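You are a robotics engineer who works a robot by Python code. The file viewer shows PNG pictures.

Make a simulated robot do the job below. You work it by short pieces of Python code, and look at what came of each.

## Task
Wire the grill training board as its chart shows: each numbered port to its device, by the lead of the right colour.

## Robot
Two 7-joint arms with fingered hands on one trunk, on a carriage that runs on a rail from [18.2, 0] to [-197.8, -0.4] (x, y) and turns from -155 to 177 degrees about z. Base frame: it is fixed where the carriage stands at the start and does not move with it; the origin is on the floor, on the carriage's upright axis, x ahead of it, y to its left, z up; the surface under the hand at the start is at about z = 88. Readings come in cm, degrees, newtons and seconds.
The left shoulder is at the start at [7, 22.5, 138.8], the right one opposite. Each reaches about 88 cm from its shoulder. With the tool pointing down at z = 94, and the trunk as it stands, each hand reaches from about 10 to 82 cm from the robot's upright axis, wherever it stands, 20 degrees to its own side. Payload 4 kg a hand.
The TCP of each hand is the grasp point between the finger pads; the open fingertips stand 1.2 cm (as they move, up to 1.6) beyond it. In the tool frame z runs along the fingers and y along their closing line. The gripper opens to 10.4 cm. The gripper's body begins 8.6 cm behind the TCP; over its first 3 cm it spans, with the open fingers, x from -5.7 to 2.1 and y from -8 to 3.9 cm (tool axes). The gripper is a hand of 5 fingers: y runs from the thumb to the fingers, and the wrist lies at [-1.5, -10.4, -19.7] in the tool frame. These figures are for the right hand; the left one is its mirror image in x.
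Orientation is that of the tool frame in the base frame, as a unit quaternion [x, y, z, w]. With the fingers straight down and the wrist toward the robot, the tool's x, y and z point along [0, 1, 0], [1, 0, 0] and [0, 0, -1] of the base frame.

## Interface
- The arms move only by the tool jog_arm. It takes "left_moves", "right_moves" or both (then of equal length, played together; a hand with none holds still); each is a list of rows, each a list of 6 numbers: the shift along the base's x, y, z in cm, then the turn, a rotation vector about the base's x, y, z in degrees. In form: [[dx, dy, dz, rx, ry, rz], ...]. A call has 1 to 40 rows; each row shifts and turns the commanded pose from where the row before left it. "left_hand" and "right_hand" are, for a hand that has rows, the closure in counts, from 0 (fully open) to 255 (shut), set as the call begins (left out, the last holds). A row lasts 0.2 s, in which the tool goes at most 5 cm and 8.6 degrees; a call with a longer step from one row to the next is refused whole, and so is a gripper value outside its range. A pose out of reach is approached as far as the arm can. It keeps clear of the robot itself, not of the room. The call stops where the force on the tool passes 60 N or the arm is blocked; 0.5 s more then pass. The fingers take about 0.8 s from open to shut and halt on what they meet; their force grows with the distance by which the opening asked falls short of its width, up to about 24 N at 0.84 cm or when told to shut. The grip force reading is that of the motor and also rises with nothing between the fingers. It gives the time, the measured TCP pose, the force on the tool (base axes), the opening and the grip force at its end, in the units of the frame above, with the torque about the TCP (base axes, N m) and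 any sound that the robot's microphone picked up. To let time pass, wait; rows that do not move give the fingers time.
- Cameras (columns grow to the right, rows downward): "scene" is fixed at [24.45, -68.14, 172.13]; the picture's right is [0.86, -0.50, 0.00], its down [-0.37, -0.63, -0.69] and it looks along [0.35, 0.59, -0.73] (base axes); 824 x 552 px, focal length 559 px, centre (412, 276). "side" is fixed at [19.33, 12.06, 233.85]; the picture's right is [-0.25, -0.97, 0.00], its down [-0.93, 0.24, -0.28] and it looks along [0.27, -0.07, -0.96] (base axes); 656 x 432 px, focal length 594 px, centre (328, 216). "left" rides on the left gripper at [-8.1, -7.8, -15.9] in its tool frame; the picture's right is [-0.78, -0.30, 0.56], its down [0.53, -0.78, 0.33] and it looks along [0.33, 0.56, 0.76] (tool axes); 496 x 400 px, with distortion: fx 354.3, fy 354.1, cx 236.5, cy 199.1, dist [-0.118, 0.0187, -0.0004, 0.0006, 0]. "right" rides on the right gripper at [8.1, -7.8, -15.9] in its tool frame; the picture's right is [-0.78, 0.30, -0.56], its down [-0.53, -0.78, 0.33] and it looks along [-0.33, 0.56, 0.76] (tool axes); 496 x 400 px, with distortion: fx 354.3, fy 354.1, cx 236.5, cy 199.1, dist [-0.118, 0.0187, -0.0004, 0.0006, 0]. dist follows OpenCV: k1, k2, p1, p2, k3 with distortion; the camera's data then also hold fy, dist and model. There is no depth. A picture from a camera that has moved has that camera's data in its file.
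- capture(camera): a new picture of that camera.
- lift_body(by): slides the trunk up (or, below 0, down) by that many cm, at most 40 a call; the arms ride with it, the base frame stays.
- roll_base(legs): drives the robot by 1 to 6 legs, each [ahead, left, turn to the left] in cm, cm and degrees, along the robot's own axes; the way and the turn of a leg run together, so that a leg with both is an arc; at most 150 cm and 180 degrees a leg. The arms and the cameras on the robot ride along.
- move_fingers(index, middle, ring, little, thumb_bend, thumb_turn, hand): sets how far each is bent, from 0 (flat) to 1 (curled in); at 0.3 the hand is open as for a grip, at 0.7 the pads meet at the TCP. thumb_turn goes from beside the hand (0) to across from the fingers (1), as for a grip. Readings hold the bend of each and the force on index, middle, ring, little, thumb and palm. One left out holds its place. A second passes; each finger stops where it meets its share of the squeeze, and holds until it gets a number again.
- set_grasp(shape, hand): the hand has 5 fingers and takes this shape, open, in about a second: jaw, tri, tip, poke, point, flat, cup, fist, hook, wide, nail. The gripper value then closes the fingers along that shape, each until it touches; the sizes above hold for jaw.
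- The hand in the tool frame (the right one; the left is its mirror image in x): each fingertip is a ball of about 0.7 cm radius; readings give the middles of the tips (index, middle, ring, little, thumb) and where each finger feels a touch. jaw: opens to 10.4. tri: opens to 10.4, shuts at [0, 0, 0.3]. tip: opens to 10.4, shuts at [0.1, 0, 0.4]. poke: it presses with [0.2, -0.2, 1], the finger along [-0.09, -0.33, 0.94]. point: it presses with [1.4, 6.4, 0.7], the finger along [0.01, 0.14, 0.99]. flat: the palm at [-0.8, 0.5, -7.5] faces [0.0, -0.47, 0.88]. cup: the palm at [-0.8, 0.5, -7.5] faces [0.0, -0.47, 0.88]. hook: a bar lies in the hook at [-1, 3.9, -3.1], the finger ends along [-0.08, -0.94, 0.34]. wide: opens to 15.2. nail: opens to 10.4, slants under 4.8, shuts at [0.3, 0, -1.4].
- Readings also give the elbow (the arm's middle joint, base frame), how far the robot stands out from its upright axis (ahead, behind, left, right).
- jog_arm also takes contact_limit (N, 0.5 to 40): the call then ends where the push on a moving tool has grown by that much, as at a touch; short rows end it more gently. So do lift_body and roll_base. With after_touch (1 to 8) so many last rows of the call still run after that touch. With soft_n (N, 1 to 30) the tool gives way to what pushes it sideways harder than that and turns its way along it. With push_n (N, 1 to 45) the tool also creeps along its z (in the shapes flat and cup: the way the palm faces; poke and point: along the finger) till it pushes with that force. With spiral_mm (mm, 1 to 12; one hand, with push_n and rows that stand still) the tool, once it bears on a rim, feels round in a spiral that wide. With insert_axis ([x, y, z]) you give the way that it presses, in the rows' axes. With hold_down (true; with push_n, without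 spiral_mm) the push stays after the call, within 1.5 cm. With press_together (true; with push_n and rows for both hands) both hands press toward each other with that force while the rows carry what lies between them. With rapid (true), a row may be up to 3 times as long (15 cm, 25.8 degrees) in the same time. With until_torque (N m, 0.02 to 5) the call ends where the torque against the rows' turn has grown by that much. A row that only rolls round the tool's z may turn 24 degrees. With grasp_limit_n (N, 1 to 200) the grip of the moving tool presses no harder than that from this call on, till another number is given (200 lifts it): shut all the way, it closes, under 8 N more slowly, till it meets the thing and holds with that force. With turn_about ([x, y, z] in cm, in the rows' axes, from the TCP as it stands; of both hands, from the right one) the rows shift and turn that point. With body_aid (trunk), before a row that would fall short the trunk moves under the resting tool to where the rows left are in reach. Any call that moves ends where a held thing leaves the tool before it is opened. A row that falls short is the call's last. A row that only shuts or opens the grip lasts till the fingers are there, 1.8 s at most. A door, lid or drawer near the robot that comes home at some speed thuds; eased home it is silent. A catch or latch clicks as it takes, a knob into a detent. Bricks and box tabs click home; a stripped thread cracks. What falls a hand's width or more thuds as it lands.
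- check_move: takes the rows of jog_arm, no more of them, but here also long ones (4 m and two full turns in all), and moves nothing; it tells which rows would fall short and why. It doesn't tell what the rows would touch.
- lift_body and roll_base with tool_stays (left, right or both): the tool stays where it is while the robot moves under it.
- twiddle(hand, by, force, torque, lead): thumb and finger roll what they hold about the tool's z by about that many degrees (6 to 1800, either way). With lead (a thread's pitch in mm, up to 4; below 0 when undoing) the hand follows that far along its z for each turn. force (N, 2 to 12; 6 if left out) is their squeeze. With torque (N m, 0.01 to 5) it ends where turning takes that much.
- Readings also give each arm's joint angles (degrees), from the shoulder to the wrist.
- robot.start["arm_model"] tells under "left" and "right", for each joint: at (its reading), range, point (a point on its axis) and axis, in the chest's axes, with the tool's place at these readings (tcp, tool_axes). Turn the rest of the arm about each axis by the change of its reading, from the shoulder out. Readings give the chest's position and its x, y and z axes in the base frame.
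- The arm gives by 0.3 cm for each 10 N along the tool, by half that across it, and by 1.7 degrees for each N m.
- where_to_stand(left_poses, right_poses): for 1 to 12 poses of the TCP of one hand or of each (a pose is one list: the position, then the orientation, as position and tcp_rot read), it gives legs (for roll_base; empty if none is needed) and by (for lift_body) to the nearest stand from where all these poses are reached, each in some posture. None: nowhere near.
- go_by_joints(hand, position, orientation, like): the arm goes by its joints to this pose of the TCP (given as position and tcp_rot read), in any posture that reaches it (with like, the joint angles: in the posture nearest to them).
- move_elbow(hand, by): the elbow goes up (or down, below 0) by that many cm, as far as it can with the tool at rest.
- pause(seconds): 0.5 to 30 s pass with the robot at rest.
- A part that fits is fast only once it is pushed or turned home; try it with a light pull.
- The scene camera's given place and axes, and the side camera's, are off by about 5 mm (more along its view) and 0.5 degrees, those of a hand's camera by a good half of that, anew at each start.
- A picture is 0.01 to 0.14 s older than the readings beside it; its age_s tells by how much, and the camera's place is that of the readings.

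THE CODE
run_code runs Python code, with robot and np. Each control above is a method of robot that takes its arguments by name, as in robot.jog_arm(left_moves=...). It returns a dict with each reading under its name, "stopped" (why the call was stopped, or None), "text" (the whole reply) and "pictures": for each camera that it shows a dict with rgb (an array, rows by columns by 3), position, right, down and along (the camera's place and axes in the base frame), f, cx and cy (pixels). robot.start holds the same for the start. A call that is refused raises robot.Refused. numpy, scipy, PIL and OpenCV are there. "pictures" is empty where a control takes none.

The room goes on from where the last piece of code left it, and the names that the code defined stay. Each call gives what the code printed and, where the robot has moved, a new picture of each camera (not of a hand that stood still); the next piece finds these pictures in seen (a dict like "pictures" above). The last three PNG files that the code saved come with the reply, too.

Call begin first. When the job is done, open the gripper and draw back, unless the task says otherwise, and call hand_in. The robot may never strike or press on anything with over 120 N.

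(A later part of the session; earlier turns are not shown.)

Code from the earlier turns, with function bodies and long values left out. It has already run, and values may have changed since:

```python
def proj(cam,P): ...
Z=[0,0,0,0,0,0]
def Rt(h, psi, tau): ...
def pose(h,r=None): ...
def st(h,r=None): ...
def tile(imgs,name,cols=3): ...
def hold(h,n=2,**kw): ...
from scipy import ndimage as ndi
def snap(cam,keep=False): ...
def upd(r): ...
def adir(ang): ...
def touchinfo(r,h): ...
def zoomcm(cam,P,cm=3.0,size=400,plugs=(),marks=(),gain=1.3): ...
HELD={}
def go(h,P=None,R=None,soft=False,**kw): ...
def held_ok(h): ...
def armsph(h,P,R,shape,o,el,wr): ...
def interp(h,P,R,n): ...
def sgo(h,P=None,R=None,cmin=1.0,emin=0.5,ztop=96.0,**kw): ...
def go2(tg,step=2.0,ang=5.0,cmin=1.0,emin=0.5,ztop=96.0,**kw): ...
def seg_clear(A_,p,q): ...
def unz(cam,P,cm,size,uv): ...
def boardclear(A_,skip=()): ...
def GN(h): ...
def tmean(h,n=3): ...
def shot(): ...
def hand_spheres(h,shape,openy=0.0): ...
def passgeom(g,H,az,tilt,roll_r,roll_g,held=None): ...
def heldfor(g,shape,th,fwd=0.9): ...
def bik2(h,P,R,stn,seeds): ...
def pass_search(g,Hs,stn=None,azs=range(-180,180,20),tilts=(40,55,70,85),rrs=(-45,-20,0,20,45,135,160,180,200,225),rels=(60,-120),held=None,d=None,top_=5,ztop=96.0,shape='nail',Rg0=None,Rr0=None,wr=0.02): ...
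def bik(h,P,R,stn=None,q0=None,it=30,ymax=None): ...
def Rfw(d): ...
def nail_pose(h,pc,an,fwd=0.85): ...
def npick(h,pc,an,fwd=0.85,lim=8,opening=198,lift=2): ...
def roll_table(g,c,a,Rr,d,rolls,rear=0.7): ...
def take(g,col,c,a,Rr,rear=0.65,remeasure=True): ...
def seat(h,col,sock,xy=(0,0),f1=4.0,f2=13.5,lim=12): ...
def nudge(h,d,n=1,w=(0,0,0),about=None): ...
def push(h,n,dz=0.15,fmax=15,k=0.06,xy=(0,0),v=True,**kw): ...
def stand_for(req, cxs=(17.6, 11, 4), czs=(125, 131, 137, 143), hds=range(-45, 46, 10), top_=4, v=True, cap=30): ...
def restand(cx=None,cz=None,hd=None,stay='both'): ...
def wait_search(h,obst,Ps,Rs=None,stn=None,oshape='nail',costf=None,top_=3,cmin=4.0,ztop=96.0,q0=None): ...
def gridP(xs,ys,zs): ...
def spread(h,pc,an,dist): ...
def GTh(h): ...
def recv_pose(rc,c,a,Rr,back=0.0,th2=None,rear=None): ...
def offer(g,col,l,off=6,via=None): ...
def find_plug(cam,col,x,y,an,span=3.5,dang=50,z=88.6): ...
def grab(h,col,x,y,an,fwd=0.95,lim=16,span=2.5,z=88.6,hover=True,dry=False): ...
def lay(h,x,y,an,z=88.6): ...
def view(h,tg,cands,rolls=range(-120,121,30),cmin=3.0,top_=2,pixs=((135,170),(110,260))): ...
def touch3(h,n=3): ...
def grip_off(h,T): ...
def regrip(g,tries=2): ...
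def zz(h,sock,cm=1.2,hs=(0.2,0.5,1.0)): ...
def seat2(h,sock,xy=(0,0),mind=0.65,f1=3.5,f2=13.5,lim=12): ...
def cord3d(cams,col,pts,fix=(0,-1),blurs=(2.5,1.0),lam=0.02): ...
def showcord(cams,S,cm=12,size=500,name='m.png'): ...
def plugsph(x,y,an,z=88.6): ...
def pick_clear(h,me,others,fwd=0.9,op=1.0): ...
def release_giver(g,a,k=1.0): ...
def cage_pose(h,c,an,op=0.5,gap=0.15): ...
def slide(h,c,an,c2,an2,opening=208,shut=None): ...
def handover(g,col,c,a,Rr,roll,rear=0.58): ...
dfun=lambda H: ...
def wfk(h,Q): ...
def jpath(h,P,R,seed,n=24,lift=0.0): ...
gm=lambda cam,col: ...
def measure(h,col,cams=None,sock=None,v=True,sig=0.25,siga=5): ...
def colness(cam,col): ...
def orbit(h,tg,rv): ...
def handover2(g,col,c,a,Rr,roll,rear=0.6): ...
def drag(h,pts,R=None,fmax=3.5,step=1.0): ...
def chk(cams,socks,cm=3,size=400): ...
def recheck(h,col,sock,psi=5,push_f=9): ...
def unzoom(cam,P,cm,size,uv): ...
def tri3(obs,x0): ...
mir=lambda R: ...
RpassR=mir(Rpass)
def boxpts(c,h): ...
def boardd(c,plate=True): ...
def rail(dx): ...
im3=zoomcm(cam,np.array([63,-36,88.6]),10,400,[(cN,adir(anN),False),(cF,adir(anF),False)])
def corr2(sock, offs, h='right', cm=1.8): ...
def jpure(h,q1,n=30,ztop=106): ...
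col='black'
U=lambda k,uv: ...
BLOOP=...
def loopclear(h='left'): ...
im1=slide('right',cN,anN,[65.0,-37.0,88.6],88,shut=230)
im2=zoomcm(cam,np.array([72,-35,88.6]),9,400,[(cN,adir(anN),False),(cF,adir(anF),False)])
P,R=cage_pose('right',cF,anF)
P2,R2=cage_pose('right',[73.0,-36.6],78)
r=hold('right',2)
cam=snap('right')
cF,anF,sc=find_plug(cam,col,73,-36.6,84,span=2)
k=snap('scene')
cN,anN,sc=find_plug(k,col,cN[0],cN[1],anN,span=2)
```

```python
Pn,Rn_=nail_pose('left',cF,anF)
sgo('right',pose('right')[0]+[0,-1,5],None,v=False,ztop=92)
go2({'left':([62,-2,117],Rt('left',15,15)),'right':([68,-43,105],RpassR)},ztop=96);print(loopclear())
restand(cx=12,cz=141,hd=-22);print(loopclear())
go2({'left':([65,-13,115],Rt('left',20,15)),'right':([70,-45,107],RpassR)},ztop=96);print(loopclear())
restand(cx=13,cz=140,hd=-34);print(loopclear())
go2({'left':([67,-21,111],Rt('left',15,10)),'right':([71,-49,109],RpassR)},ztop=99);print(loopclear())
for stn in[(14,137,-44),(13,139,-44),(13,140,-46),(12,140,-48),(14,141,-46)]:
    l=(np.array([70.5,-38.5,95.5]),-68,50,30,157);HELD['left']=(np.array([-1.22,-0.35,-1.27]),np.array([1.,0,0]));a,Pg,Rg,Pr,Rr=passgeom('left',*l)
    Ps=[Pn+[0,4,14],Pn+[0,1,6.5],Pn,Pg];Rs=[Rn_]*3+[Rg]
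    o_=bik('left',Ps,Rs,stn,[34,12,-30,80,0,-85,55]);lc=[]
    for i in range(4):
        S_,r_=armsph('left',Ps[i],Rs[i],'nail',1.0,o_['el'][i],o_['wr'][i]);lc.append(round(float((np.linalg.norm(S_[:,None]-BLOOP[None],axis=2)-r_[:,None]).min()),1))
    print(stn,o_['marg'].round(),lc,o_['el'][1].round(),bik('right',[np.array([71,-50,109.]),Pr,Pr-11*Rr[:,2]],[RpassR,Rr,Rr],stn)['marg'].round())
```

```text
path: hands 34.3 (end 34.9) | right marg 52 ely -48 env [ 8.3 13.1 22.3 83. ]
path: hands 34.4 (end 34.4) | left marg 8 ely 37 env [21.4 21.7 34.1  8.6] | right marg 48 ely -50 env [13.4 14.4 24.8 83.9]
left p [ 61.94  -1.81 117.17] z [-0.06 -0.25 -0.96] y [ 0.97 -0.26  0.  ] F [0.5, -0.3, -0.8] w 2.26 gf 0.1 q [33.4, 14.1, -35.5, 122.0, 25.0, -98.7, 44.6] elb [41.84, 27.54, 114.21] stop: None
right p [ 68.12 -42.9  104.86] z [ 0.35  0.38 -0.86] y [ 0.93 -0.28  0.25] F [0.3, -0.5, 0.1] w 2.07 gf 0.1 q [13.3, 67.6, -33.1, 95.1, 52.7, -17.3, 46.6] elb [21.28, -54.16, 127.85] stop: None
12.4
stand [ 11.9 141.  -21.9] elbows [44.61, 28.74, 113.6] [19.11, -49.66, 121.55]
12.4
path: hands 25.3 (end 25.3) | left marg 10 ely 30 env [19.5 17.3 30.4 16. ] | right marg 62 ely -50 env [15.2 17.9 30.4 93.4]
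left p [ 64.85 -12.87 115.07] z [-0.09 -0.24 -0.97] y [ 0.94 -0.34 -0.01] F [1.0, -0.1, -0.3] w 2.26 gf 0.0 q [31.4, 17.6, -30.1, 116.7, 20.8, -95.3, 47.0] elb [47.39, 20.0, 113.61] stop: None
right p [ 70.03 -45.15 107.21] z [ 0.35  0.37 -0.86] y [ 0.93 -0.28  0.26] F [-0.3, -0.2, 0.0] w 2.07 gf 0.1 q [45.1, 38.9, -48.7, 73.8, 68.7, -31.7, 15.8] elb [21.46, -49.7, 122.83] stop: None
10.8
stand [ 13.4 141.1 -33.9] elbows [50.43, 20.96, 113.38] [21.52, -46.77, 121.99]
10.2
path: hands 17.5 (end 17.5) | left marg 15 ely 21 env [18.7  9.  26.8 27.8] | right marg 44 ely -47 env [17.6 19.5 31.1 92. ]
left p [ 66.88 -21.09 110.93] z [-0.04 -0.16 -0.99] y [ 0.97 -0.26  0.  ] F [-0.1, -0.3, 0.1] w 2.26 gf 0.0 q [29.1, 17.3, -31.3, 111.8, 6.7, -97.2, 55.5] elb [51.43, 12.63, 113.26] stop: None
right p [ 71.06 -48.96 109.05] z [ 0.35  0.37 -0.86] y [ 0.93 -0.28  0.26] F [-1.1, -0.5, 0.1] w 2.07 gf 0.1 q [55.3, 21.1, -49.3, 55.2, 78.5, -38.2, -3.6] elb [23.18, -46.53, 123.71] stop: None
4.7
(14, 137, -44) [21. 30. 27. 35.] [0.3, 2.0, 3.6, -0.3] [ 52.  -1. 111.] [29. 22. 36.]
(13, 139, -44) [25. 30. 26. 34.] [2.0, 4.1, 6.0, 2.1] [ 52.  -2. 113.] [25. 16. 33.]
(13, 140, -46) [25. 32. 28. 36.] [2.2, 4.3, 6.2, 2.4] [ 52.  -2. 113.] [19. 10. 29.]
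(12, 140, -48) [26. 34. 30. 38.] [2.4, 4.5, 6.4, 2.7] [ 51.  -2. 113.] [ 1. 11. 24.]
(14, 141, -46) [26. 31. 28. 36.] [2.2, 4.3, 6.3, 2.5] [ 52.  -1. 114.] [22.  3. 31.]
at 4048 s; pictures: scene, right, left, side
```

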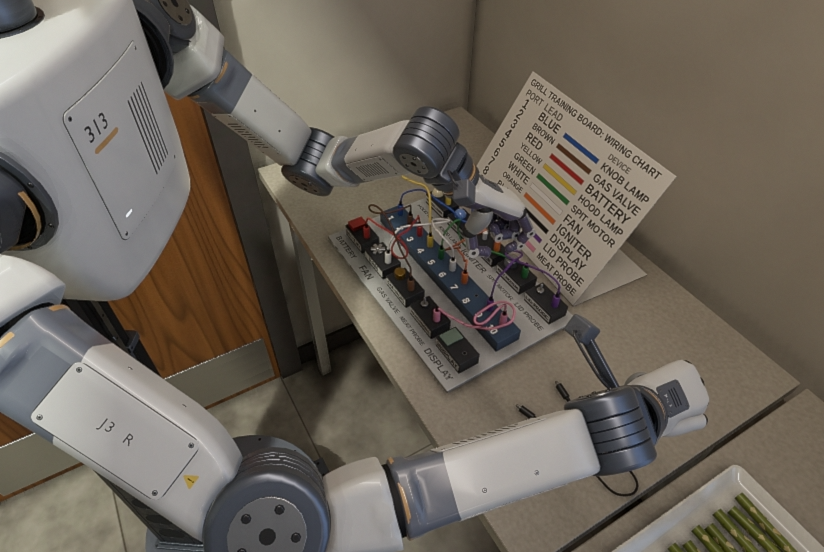

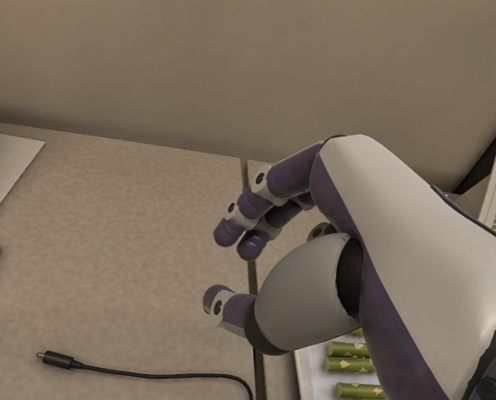

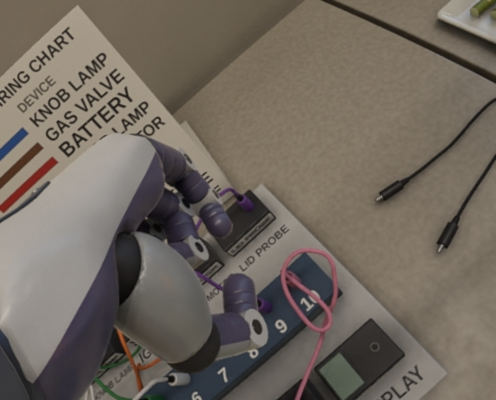

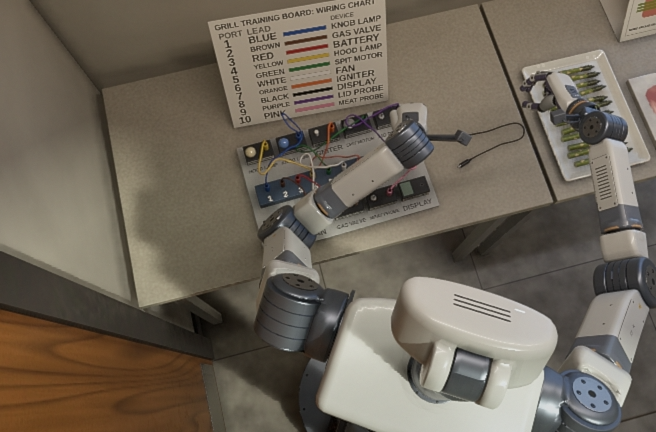

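```python
restand(cx=14,cz=139.3,hd=-43);print(loopclear())
go2({'left':(Pn+[-2,7,18],Rn_),'right':([71.5,-50,109],RpassR)},ztop=99);print(loopclear())
go2({'left':(Pn+[0,3,12],Rn_)},ztop=99);print(loopclear())
c,an=grab('left',col,cF[0],cF[1],anF,fwd=0.84,dry=True)
st('left');print(loopclear())
```

```text
stand [ 13.4 139.4 -43.2] elbows [53.74, 12.31, 111.75] [24.28, -43.44, 124.5]
2.7
path: hands 7.2 (end 7.2) | left marg 13 ely 13 env [17.   6.3 21.4 36.5] | right marg 26 ely -43 env [19.5 24.  34.1 88.2]
left p [ 71.15 -28.52 105.11] z [-0.  0. -1.] y [ 0.99 -0.13 -0.  ] F [-0.3, 0.7, 0.2] w 2.26 gf 0.1 q [35.0, 15.1, -32.4, 93.2, -2.8, -98.9, 60.7] elb [54.2, 3.11, 113.29] stop: None
right p [ 71.45 -49.93 108.98] z [ 0.35  0.37 -0.86] y [ 0.93 -0.27  0.26] F [0.2, 0.7, -0.5] w 2.07 gf 0.1 q [63.5, 3.0, -47.4, 33.9, 83.1, -41.2, -19.2] elb [25.64, -42.4, 125.08] stop: None
0.8
path: hands 6.7 (end 7.4) | left marg 16 ely 3 env [12.   5.  18.2 45.6]
left p [ 72.95 -32.61  99.27] z [-0.  0. -1.] y [ 0.99 -0.13 -0.  ] F [-0.1, 0.3, 0.4] w 2.26 gf 0.0 q [37.2, 10.3, -34.2, 76.5, -5.4, -86.9, 63.1] elb [53.07, 0.4, 113.6] stop: None
2.6
path: hands 5.5 (end 5.5) | left marg 28 ely 0 env [ 6.5  6.6 16.5 48.7]
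plug [ 72.89 -36.55  88.6 ] 82.1 304 [('plate', 5.23), ('strip', 6.83)]
NOT PICKED
left p [ 73.1  -34.4   93.94] z [ 0. -0. -1.] y [ 0.99 -0.14  0.  ] F [0.3, 0.3, 0.4] w 2.26 gf 0.0 q [38.0, 7.3, -36.7, 64.6, -7.0, -77.3, 66.7] elb [52.03, -1.07, 113.41] stop: None
3.7
at 4054 s; pictures: scene, right, left, side, m.png
```

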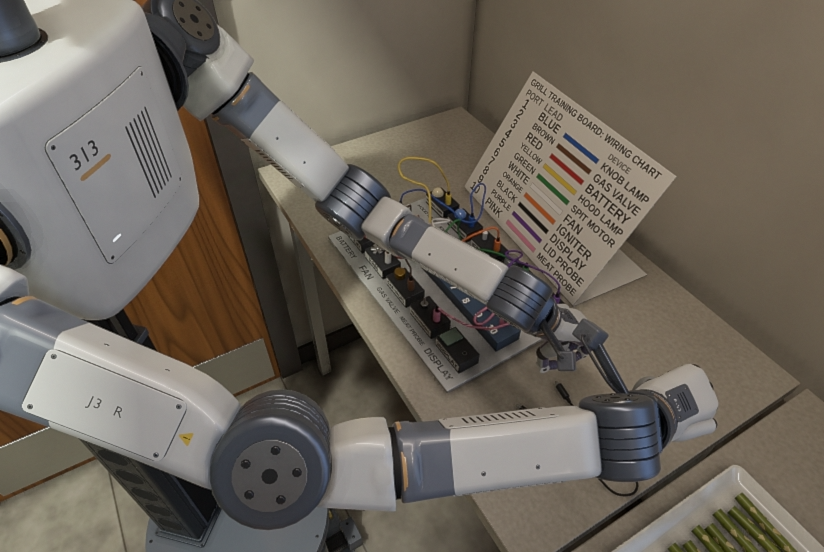

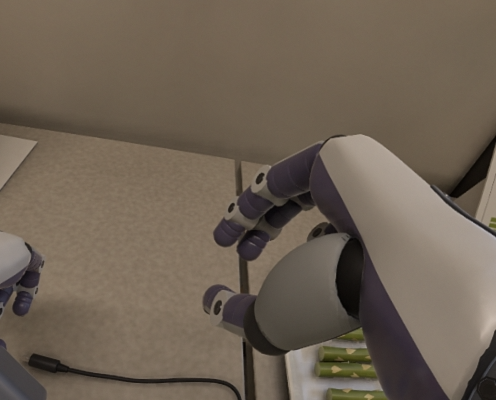

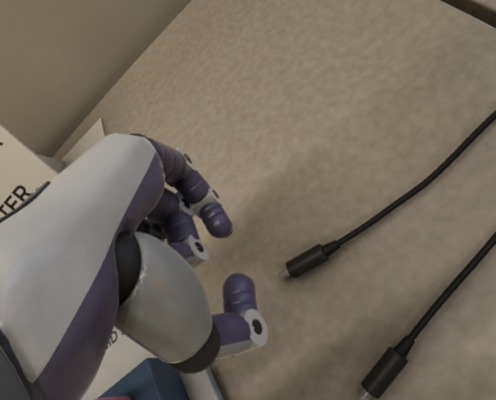

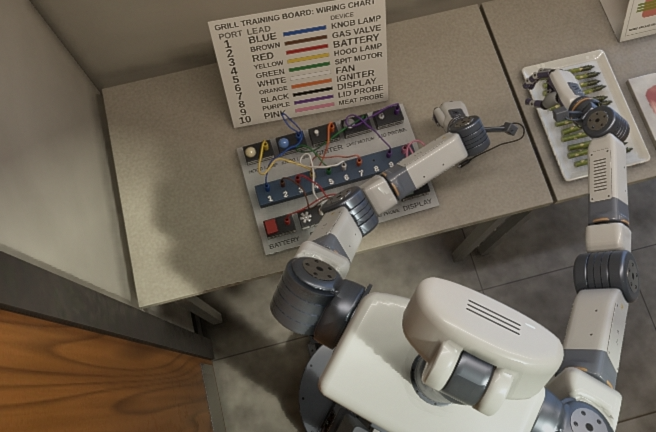

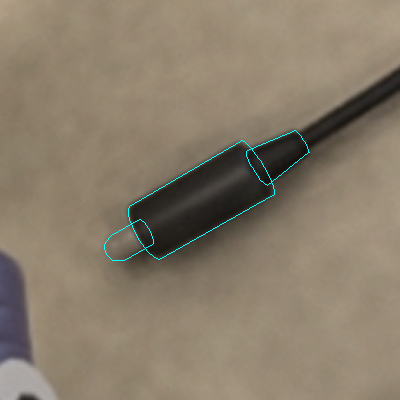

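```python
c,an=grab('left',col,c[0],c[1],an,fwd=0.84,hover=False)
r=hold('left',6);print(touchinfo(r,'left'));p,R=pose('left')
HELD['left']=(np.array([-1.22,-0.35,-1.27]),np.array([1.,0,0]))
_ctab=colness
BMODE=['table']
def colness(cam,col):
    if col!='black' or BMODE[0]=='table': return _ctab(cam,col)
    f=ndi.gaussian_filter(cam['rgb'].astype(np.float32),(0.6,0.6,0))+3;s_=f.sum(2);r,g,b=[f[...,k]/s_ for k in range(3)]
    nm=cam.get('name');w=r-b;u=(r+b)/2-g
    box={'right':np.s_[190:230,370:410],'left':np.s_[200:240,60:100]}.get(nm)
    w0,u0=(np.median(w[box]),np.median(u[box])) if box else (0.035,-0.005)
    pur=np.clip((u-u0-0.012)/0.018,0,1);cold=np.clip((w0-w-0.05)/0.06,0,1)
    return np.clip((5.6-np.log(s_))/0.8,0,1)*(1-pur)*(1-cold)
BMODE[0]='hand'
ims=[];cc=p+R@HELD['left'][0]
for n in('left','right'):
    k=snap(n);k2=dict(k);k2['rgb']=gm(k,'black')
    ims+=[zoomcm(k,cc,3,400,[(cc,R@HELD['left'][1],False)],gain=1.8),zoomcm(k2,cc,3,400,gain=1)]
tile(ims,'k.png',2)
```

```text
plug [ 72.88 -36.56  88.6 ] 82.1 302 [('plate', 5.24), ('strip', 6.84)]
low [ 0.02 -0.19  0.48] {'left_mean force': [0.38, 0.29, -0.29], 'left_finger forces': [0.0, 0.0, 0.0, 0.1, 0.1, 0.0]}
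down [-0.01 -0.14 -0.02] {'left_mean force': [0.0, 0.15, 1.24], 'left_finger forces': [2.8, 0.0, 0.0, 0.0, 0.0, 0.0], 'left_touch': [[-0.62, 1.36, -0.75], None, None, None, None]}
shut [-0.02 -0.11 -0.04] 0.84 4.4 {'left_mean force': [0.75, -0.01, 2.96], 'left_finger forces': [6.5, 0.1, 0.0, 0.0, 4.7, 0.0], 'left_touch': [[-0.55, 0.78, -1.22], None, None, None, [-0.33, -0.76, -1.45]]}
lifted 0.47 15.9 {'left_mean force': [0.13, 0.05, -0.33], 'left_finger forces': [15.1, 0.0, 0.1, 0.0, 14.6, 0.0], 'left_touch': [[-0.44, 0.45, -1.18], None, None, None, [-0.22, -0.8, -1.37]]} (array([-1.  , -0.18, -1.33]), array([1., 0., 0.]))
{'left_mean force': [0.22, 0.11, -0.08], 'left_finger forces': [16.4, 0.0, 0.0, 0.0, 15.4, 0.0], 'left_touch': [[-0.34, 0.4, -1.36], None, None, None, [-0.16, -0.85, -1.34]]}
at 4065 s; pictures: scene, left, side, m.png, k.png
```

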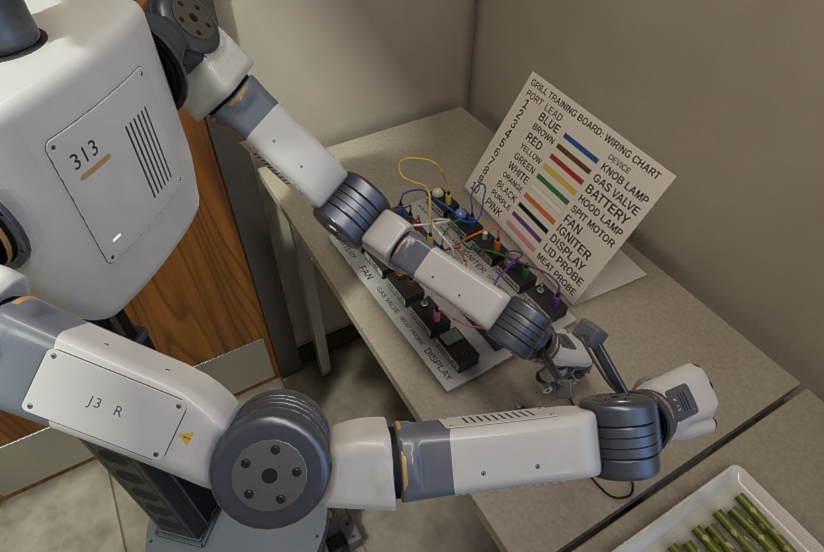

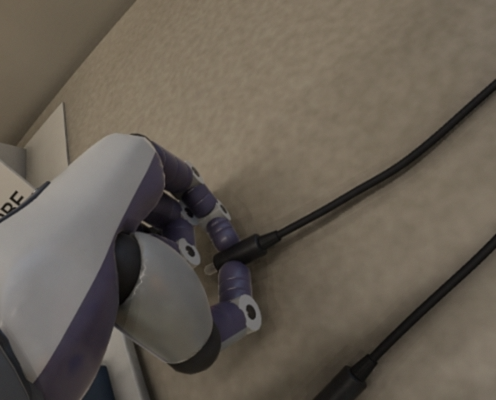

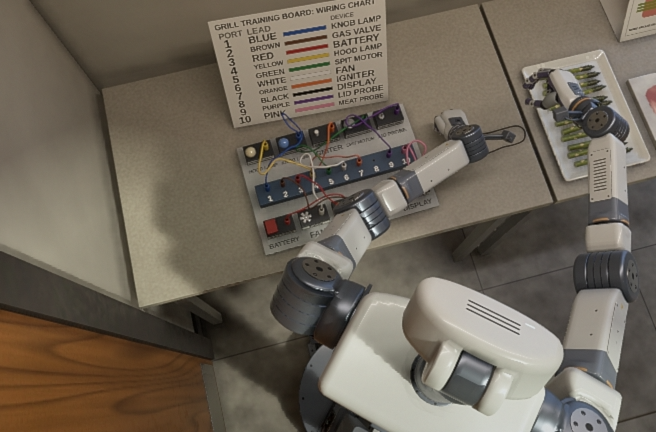

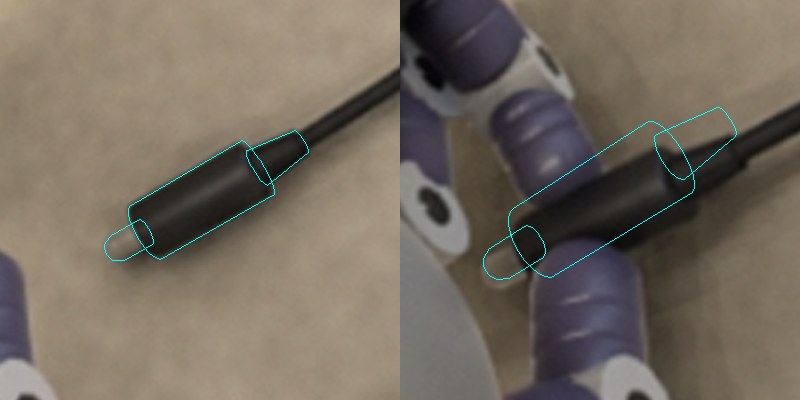

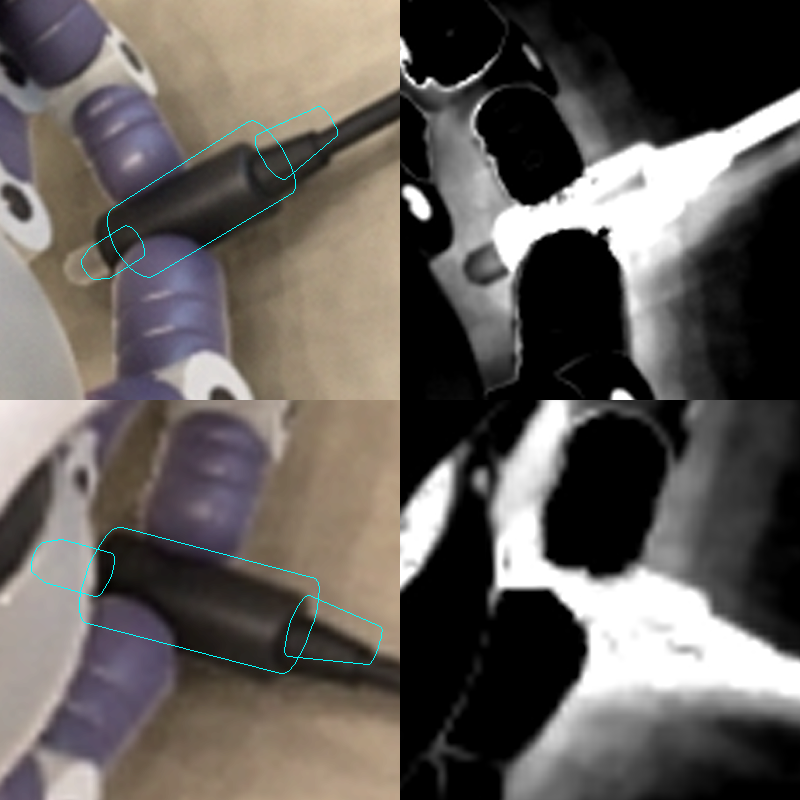

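```python
kL,kR=snap('left'),snap('right')
def stat(k,P):
    uv=proj(k,P).round().astype(int);f=k['rgb'][uv[1]-2:uv[1]+3,uv[0]-2:uv[0]+3].reshape(-1,3).mean(0)+3;s_=f.sum();return np.round([np.log(s_),(f[0]-f[2])/s_,((f[0]+f[2])/2-f[1])/s_],3)
for k in(kL,kR):
    box={'right':np.s_[190:230,370:410],'left':np.s_[200:240,60:100]}[k['name']];f=k['rgb'][box].reshape(-1,3).mean(0)+3
    print(k['name'],'ref w',(f[0]-f[2])/f.sum(),'plug',stat(k,cc),stat(k,cc-0.6*R[:,0]),'shadow',stat(k,np.array([cc[0]-0.3,cc[1]-0.5,88])),stat(k,np.array([cc[0]-1,cc[1]-1.5,88])),stat(k,np.array([cc[0]-2,cc[1]-3,88])))
P,R=nail_pose('left',c,an,0.84)
for k in range(7):
    r=upd(robot.jog_arm(left_moves=[[0,0,-0.3,0,0,0],Z,Z]))
    if r['left_mean force'][2]>0.8 or pose('left')[0][2]<P[2]+0.15: break
print(pose('left')[0]-P,touchinfo(r,'left'))
hold('left',5,left_hand=195)
go('left',pose('left')[0]+[0,0,2],None,step=0.7,v=False);go('left',pose('left')[0]+[0,1,4],None,step=1.5,v=False);hold('left',8)
BMODE[0]='table'
c3,an3=grab('left',col,c[0],c[1],an,fwd=0.9,hover=False,dry=True)
```

```text
left ref w 0.006958624986257163 plug [4.84 0.04 0.  ] [4.97 0.04 0.  ] shadow [ 5.04  0.1  -0.01] [ 5.62  0.09 -0.01] [ 5.81  0.08 -0.01]
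right ref w 0.06447093617086146 plug [4.31 0.06 0.01] [4.61 0.06 0.01] shadow [ 4.74  0.1  -0.  ] [ 5.41  0.1  -0.  ] [ 5.7   0.09 -0.  ]
[ 0.05 -0.11  0.05] {'left_mean force': [0.03, 0.33, 2.47], 'left_finger forces': [16.8, 0.0, 0.0, 0.0, 15.8, 0.0], 'left_touch': [[-0.35, 0.48, -1.22], None, None, None, [-0.26, -0.74, -1.36]]}
plug [ 73.17 -36.66  88.6 ] 82.0 305 [('plate', 5.29), ('strip', 6.91)]
NOT PICKED
at 4075 s; pictures: scene, left, side, m.png
```

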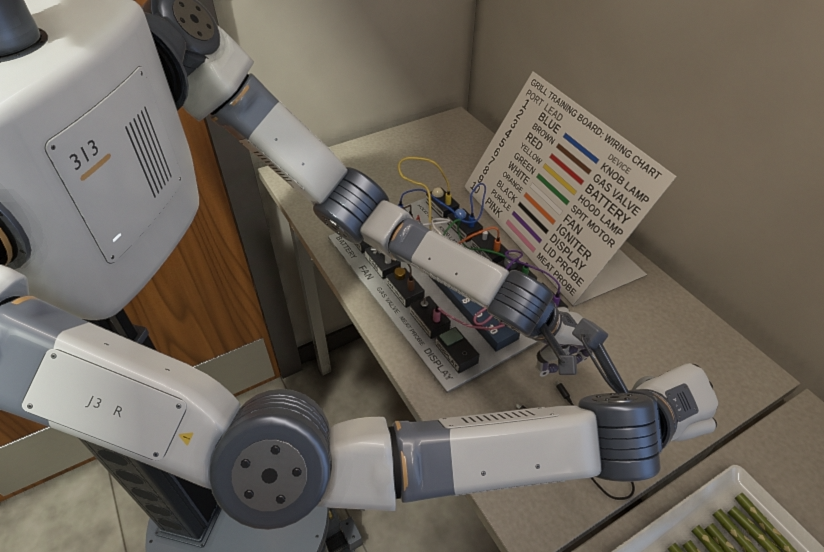

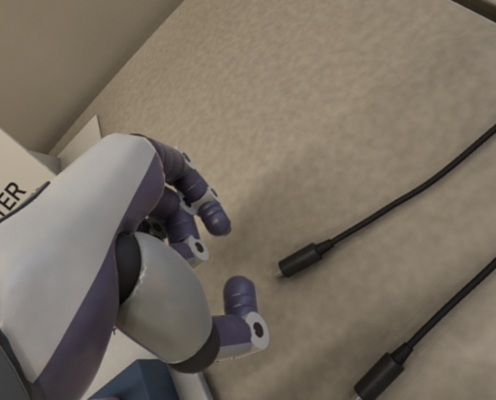

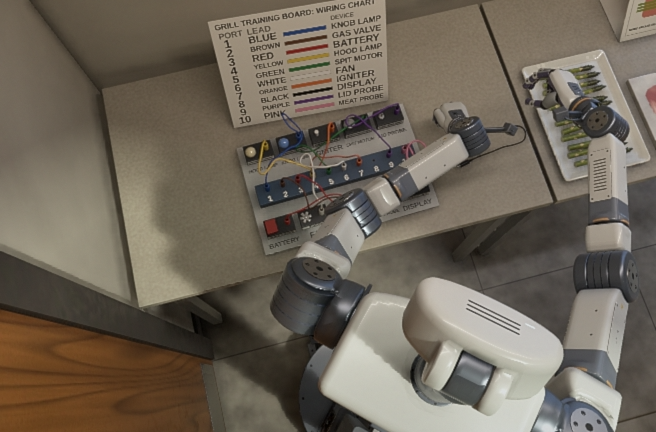

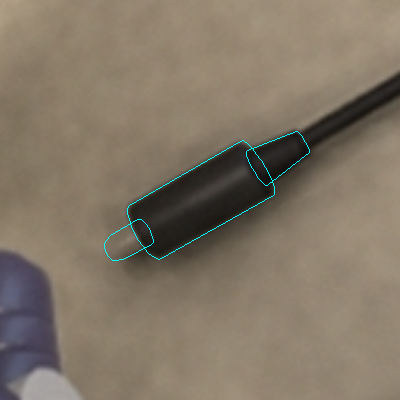

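```python
def colness(cam,col):
    if col!='black' or BMODE[0]=='table': return _ctab(cam,col)
    f=ndi.gaussian_filter(cam['rgb'].astype(np.float32),(0.6,0.6,0))+3;s_=f.sum(2);r,g,b=[f[...,k]/s_ for k in range(3)]
    nm=cam.get('name');w=r-b;u=(r+b)/2-g
    box={'right':np.s_[190:230,370:410],'left':np.s_[200:240,60:100]}.get(nm)
    u0=np.median(u[box]) if box else -0.005;w0={'left':0.04,'right':0.06}.get(nm,0.04)
    pur=np.clip((u-u0-0.014)/0.018,0,1);cold=np.clip((w0-w-0.05)/0.06,0,1);warm=np.clip((w-w0-0.015)/0.03,0,1)
    return np.clip((5.7-np.log(s_))/1.4,0,1)*(1-pur)*(1-cold)*(1-0.7*warm)
c,an=grab('left',col,c3[0],c3[1],an3,fwd=0.92,hover=False)
r=hold('left',6);print(touchinfo(r,'left'));p,R=pose('left');print(HELD['left'])
HELD['left']=(np.array([HELD['left'][0][0],-0.38,-1.27]),np.array([1.,0,0]))
BMODE[0]='hand'
ims=[];cc=p+R@HELD['left'][0]
for n in('left','right'):
    k=snap(n);k2=dict(k);k2['rgb']=gm(k,'black')
    ims+=[zoomcm(k,cc,3,400,[(cc,R@HELD['left'][1],False)],gain=1.8),zoomcm(k2,cc,3,400,gain=1)]
tile(ims,'k.png',2)
```

```text
plug [ 73.17 -36.66  88.6 ] 82.0 301 [('plate', 5.28), ('strip', 6.9)]
low [0.17 0.04 0.43] {'left_mean force': [0.19, 0.14, -0.15], 'left_finger forces': [0.1, 0.1, 0.0, 0.0, 0.1, 0.0]}
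down [ 0.15  0.02 -0.05] {'left_mean force': [0.42, 0.4, 0.75], 'left_finger forces': [2.6, 0.1, 0.1, 0.1, 0.1, 0.0], 'left_touch': [[-0.58, 1.41, -0.65], None, None, None, None]}
shut [-0.01  0.15  0.11] 0.79 5.0 {'left_mean force': [1.02, 0.05, 3.25], 'left_finger forces': [8.2, 0.1, 0.0, 0.0, 5.1, 0.0], 'left_touch': [[-0.57, 0.53, -1.06], None, None, None, [-0.31, -1.03, -1.42]]}
lifted 0.33 15.7 {'left_mean force': [-0.16, 0.27, -0.1], 'left_finger forces': [15.8, 0.0, 0.0, 0.0, 15.5, 0.1], 'left_touch': [[-0.34, 0.34, -1.21], None, None, None, [-0.25, -0.87, -1.34]]} (array([-1.34, -0.18, -1.33]), array([1., 0., 0.]))
{'left_mean force': [-0.26, -0.07, -0.02], 'left_finger forces': [15.7, 0.1, 0.1, 0.1, 15.5, 0.0], 'left_touch': [[-0.33, 0.29, -1.21], None, None, None, [-0.15, -0.9, -1.34]]}
(array([-1.34, -0.18, -1.33]), array([1., 0., 0.]))
at 4086 s; pictures: scene, left, side, m.png, k.png
```

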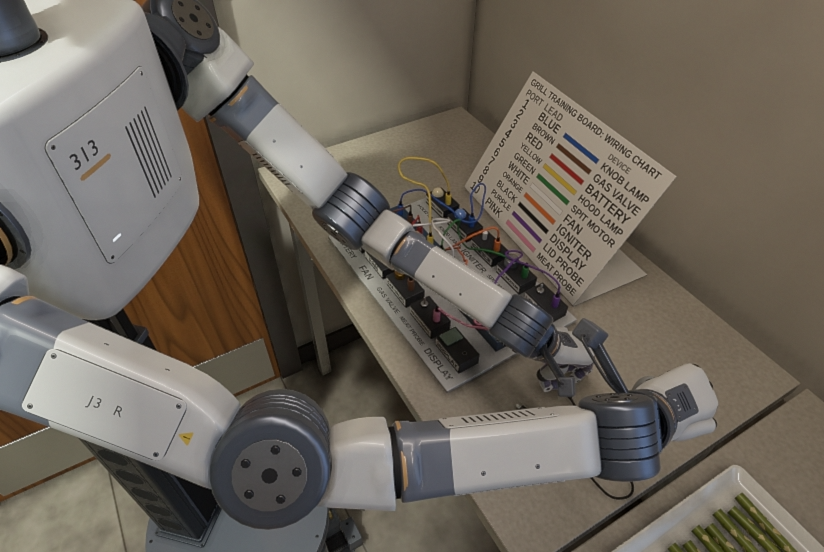

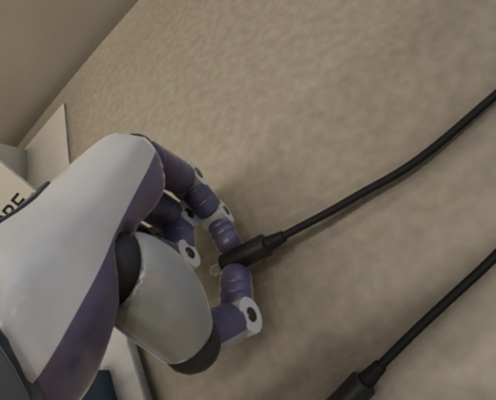

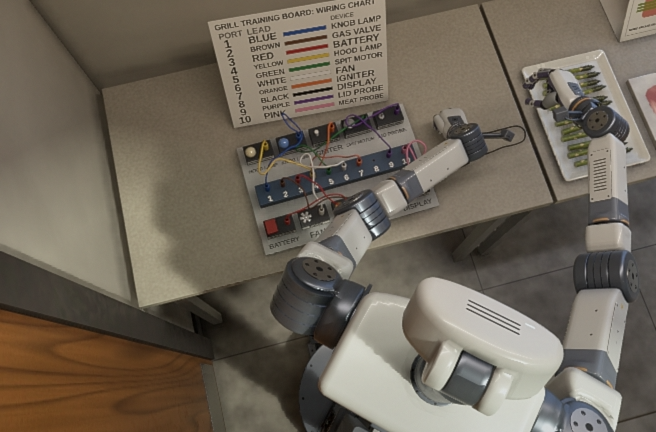

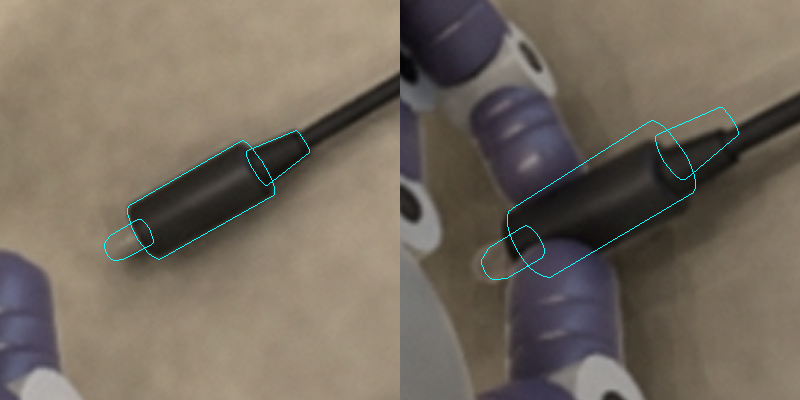

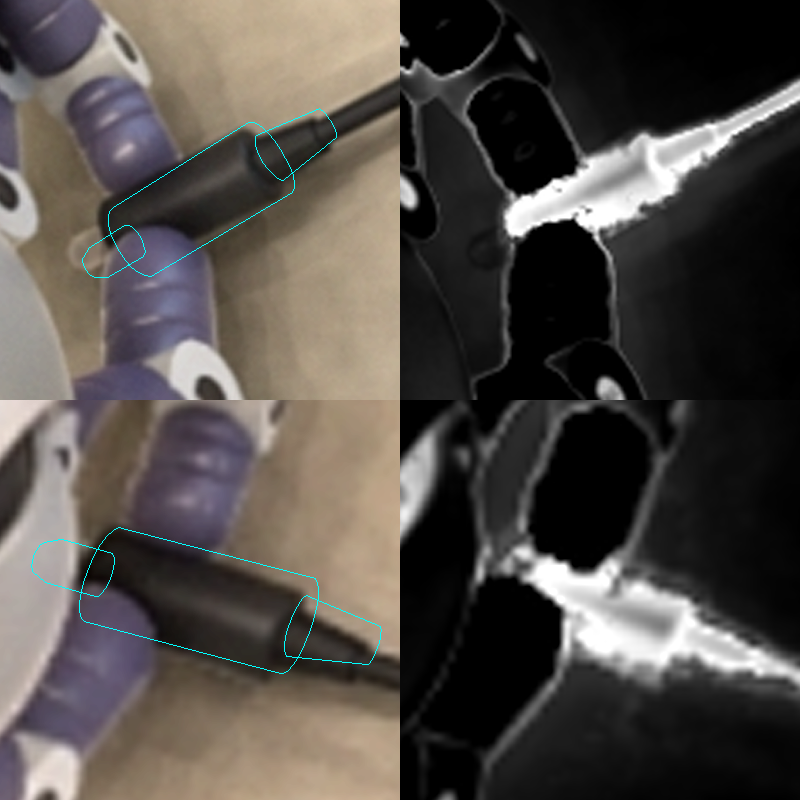

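```python
HELD['left']=(np.array([-1.22,-0.35,-1.27]),np.array([1.,0.06,0])/np.hypot(1,0.06))
l=(np.array([70.3,-38.3,95.8]),-68,50,30,157)
c,a,Rr=offer('left',col,l,via=np.zeros(3));print(loopclear())
```

```text
path: hands 4.5 (end 4.5) | left marg 26 ely -2 env [ 1.2  5.3 14.7 51.4]
path: hands 4.6 (end 13.7) | left marg 28 ely 2 env [ 5.1  5.8 15.1 47.5]
left p [ 70.24 -38.13  94.07] z [-0.59 -0.4  -0.7 ] y [ 0.77 -0.53 -0.34] F [-0.2, 0.8, -0.6] w 0.33 gf 16.3 q [36.4, 8.9, -14.4, 54.1, 44.9, -59.5, 27.1] elb [52.88, 0.5, 113.26] stop: None
left gf 16.3 touch [[-0.3, 0.32, -1.12], None, None, None, [-0.24, -0.96, -1.25]]
path: hands 8.6 (end 8.6) | right marg 26 ely -43 env [16.7 19.5 32.9 88.2]
path: hands 4.3 (end 4.3) | right marg 29 ely -41 env [11.5 15.4 27.8 86.1]
right p [ 67.81 -41.29 101.23] z [ 0.36  0.4  -0.85] y [ 0.92 -0.02  0.38] F [-0.1, -0.3, -0.6] w 2.9 gf 0.0 q [48.3, 5.2, -44.3, 47.8, 88.2, -40.8, -38.8] elb [21.11, -40.33, 117.65] stop: None
meas tip [ 71.04 -36.57  94.43] axis [ 0.32  0.8  -0.51]  [[10.0, 1.6, 3.5], [4.3, 1.8, 3.3]] nref [0, 0] tool [-1.15 -0.34 -1.02] [ 0.99 -0.   -0.15] pinch [-0.29 -0.32 -1.23] gf 16.0
c [ 70.31 -38.37  95.59] cord [-0.35 -0.85  0.4 ] 1.69 angle to rear 7
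-20 clr -0.04 cord -12 153 marg 1 | -10 clr 0.07 cord -10 152 marg 1 | 0 clr 0.18 cord -8 152 marg 5 | 10 clr 0.20 cord -5 151 marg 17 | 20 clr 0.14 cord -3 151 marg 19 | 
2.4
at 4095 s; pictures: scene, right, left, side, m.png
```

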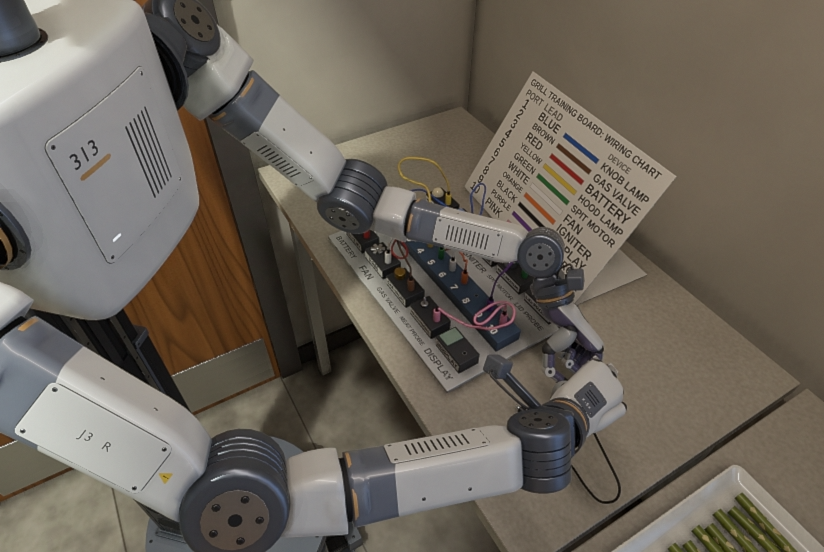

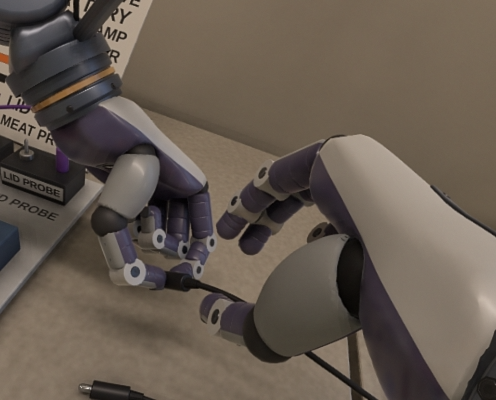

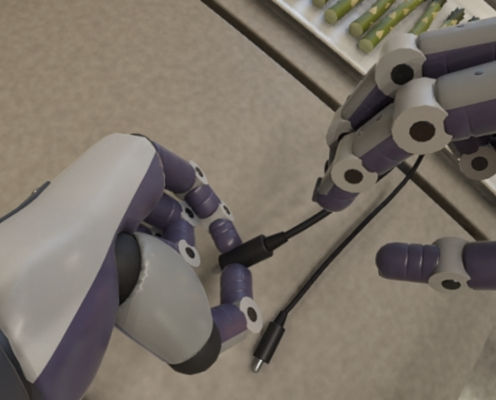

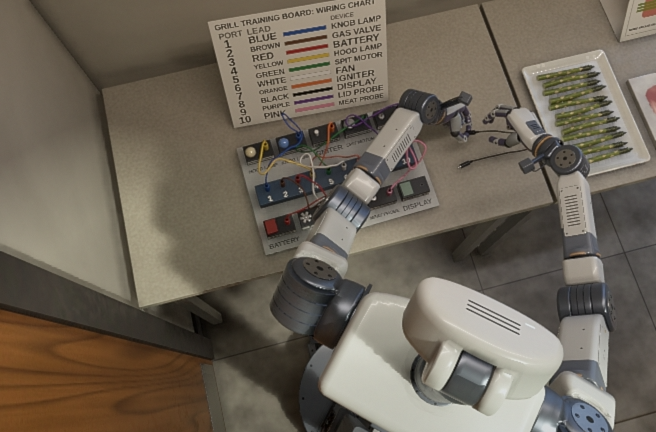

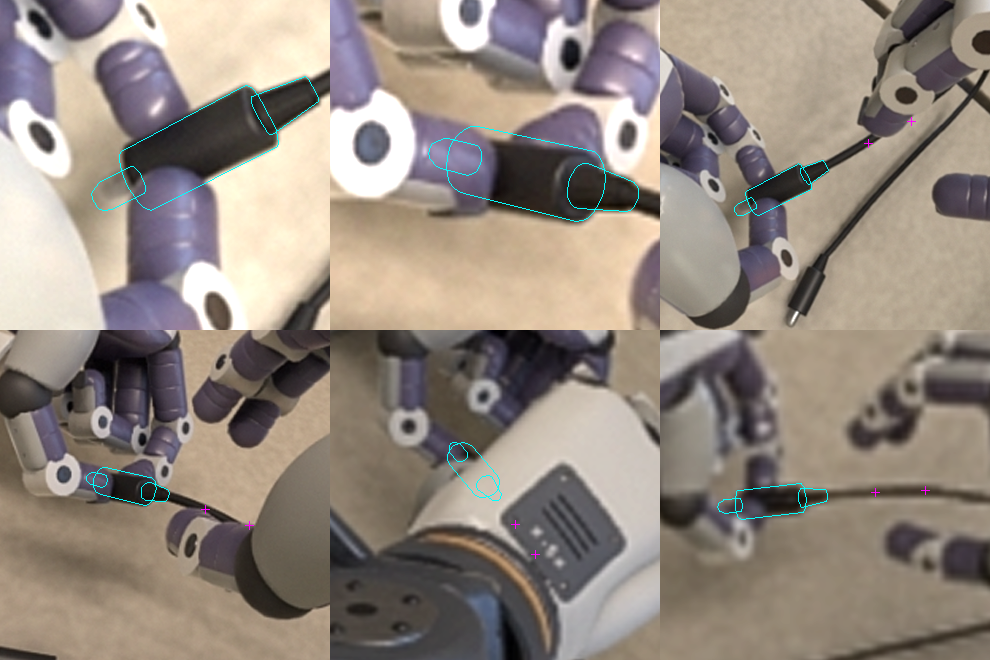

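```python
ok,c,a=handover('left',col,c,a,Rr,12,rear=0.56)
```

```text
path: hands 4.2 (end 4.7) | right marg 26 ely -40 env [10.3 16.3 27.3 85.4]
meas tip [ 70.95 -36.6   94.4 ] axis [ 0.31  0.8  -0.52]  [[9.1, 1.9, 3.4], [5.4, 1.2, 2.7]] nref [0, 0] tool [-1.17 -0.36 -0.97] [ 0.99 -0.01 -0.14] pinch [-0.28 -0.34 -1.26] gf 16.2
moved [-0.05 -0.03 -0.02]
clr 0.18
closed [3.8, 3.6, 0.0, 0.1, 5.3, 0.0] [[0.6, 0.52, 0.64], [-0.4, 0.51, 0.27], None, None, [0.1, -0.52, 0.29]] giver [16.1, 0.0, 0.0, 0.0, 17.4, 0.0] [[-0.38, 0.37, -1.33], None, None, None, [-0.29, -0.95, -1.35]]
touch [[0.61, 0.6, 0.59], [-0.38, 0.45, 0.28], [0.08, -0.46, 0.27]] centre [0.02 0.12] mid-index -0.15
True True
[('table', 4.38), ('lid_p', 4.63), ('lid_p', 3.59)] [4.4, 5.3, 7.3]
released 5.9 [3.3, 3.2, 0.0, 0.1, 6.2, 0.0] [[0.7, 0.56, 0.45], [-0.42, 0.37, 0.26], None, None, [0.06, -0.5, 0.34]]
held 5.9 [3.4, 3.2, 0.0, 0.0, 6.2, 0.0] [[0.58, 0.61, 0.48], [-0.39, 0.36, 0.36], None, None, [0.11, -0.49, 0.31]]
meas tip [ 70.81 -36.74  94.21] axis [ 0.32  0.74 -0.59]  [[4.6, 7.4, 2.0], [8.3, 2.9, 2.4]] nref [0, 0] tool [0.2  0.13 0.75] [0.29 0.   0.96] pinch [0.08 0.05 0.32] gf 6.2
at 4116 s; pictures: scene, right, left, side, m.png
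```

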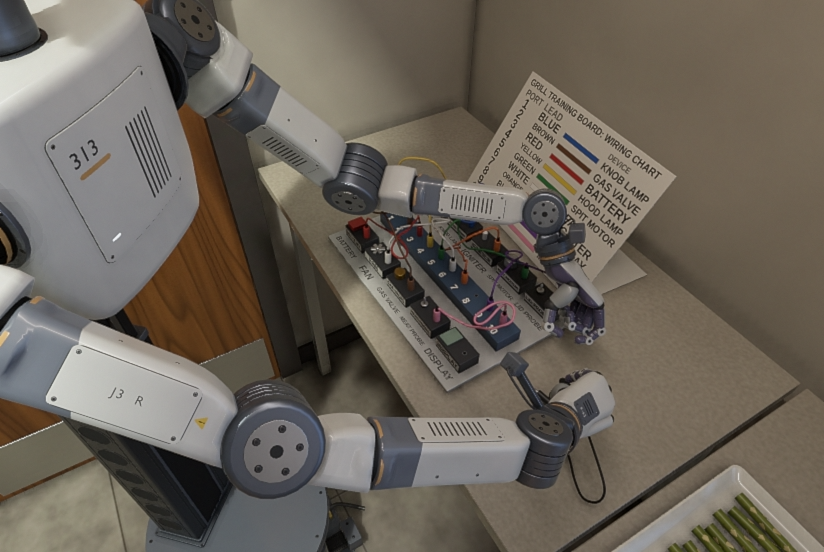

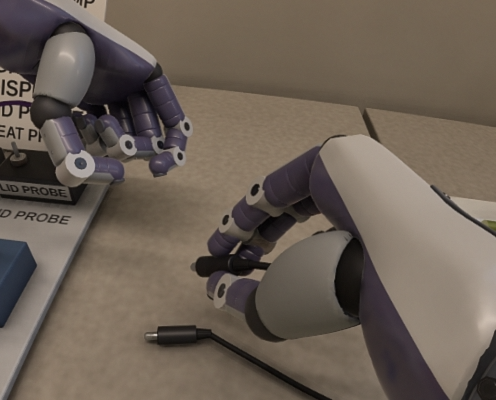

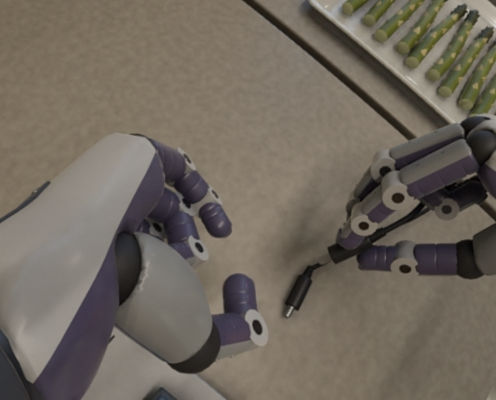

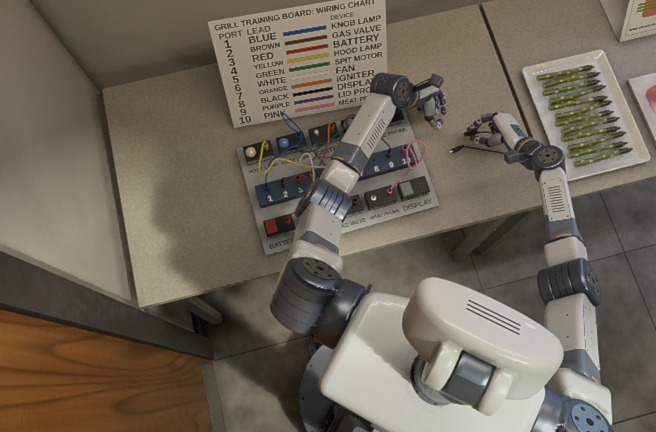

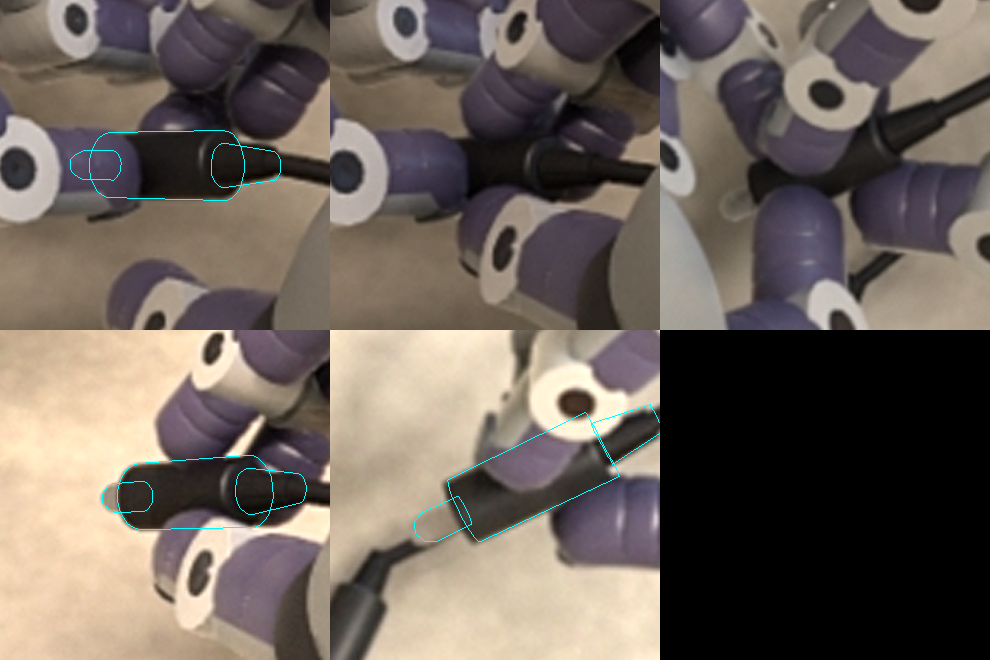

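```python
sgo('left',[73,-28,106],None,v=False,ztop=94);print(loopclear())
sgo('left',[69,-25,106],Rt('left',10,0),v=False,ztop=97);print(loopclear())
BMODE[0]='table'
ims=[];p,Rn=pose('right');c2=np.array([69.5,-35.8,88.6])
for P,R in(([70.5,-41,99.5],Rn),([71,-45,104],Rn),([71.5,-48,107],RpassR),([71.5,-50,109],RpassR)):
    sgo('right',P,R,step=0.8,v=False,ztop=92);hold('right',6)
    k=snap('left');c2,an2,sc=find_plug(k,col,c2[0],c2[1],100,span=3.5);print(c2,an2,sc)
    ims.append(zoomcm(k,c2+[0,-2,0],8,400,[(c2,adir(an2),False)]))
held_ok('right');tile(ims,'m.png',4)
```

```text
path: hands 6.5 (end 12.1) | left marg 38 ely 10 env [ 7.3  2.9  9.7 39.1]
1.4
path: hands 9.0 (end 9.0) | left marg 13 ely 11 env [17.   8.  15.4 38. ]
0.4
path: hands 7.6 (end 7.6) | right marg 19 ely -38 env [ 6.7 12.7 23.5 83.1]
[ 69.05 -35.99  88.6 ] 100.70839154964162 288.3823547363281
path: hands 7.6 (end 9.2) | right marg 18 ely -39 env [10.2 15.8 25.6 85. ]
[ 66.59 -36.49  88.6 ] 100.14550214736217 309.35198974609375
path: hands 8.2 (end 8.2) | right marg 19 ely -40 env [14.7 21.4 29.5 85.9]
[ 64.52 -36.96  88.6 ] 101.06286310580268 272.7771911621094
path: hands 8.3 (end 10.4) | right marg 28 ely -44 env [17.6 25.6 32.6 89.3]
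[ 64.02 -37.89  88.6 ] 116.31936059279596 131.4628448486328
right gf 6.3 touch [[0.55, 0.63, 0.5], [-0.35, 0.31, 0.36], None, None, [0.04, -0.48, 0.24]]
at 4143 s; pictures: scene, right, left, side, m.png
```

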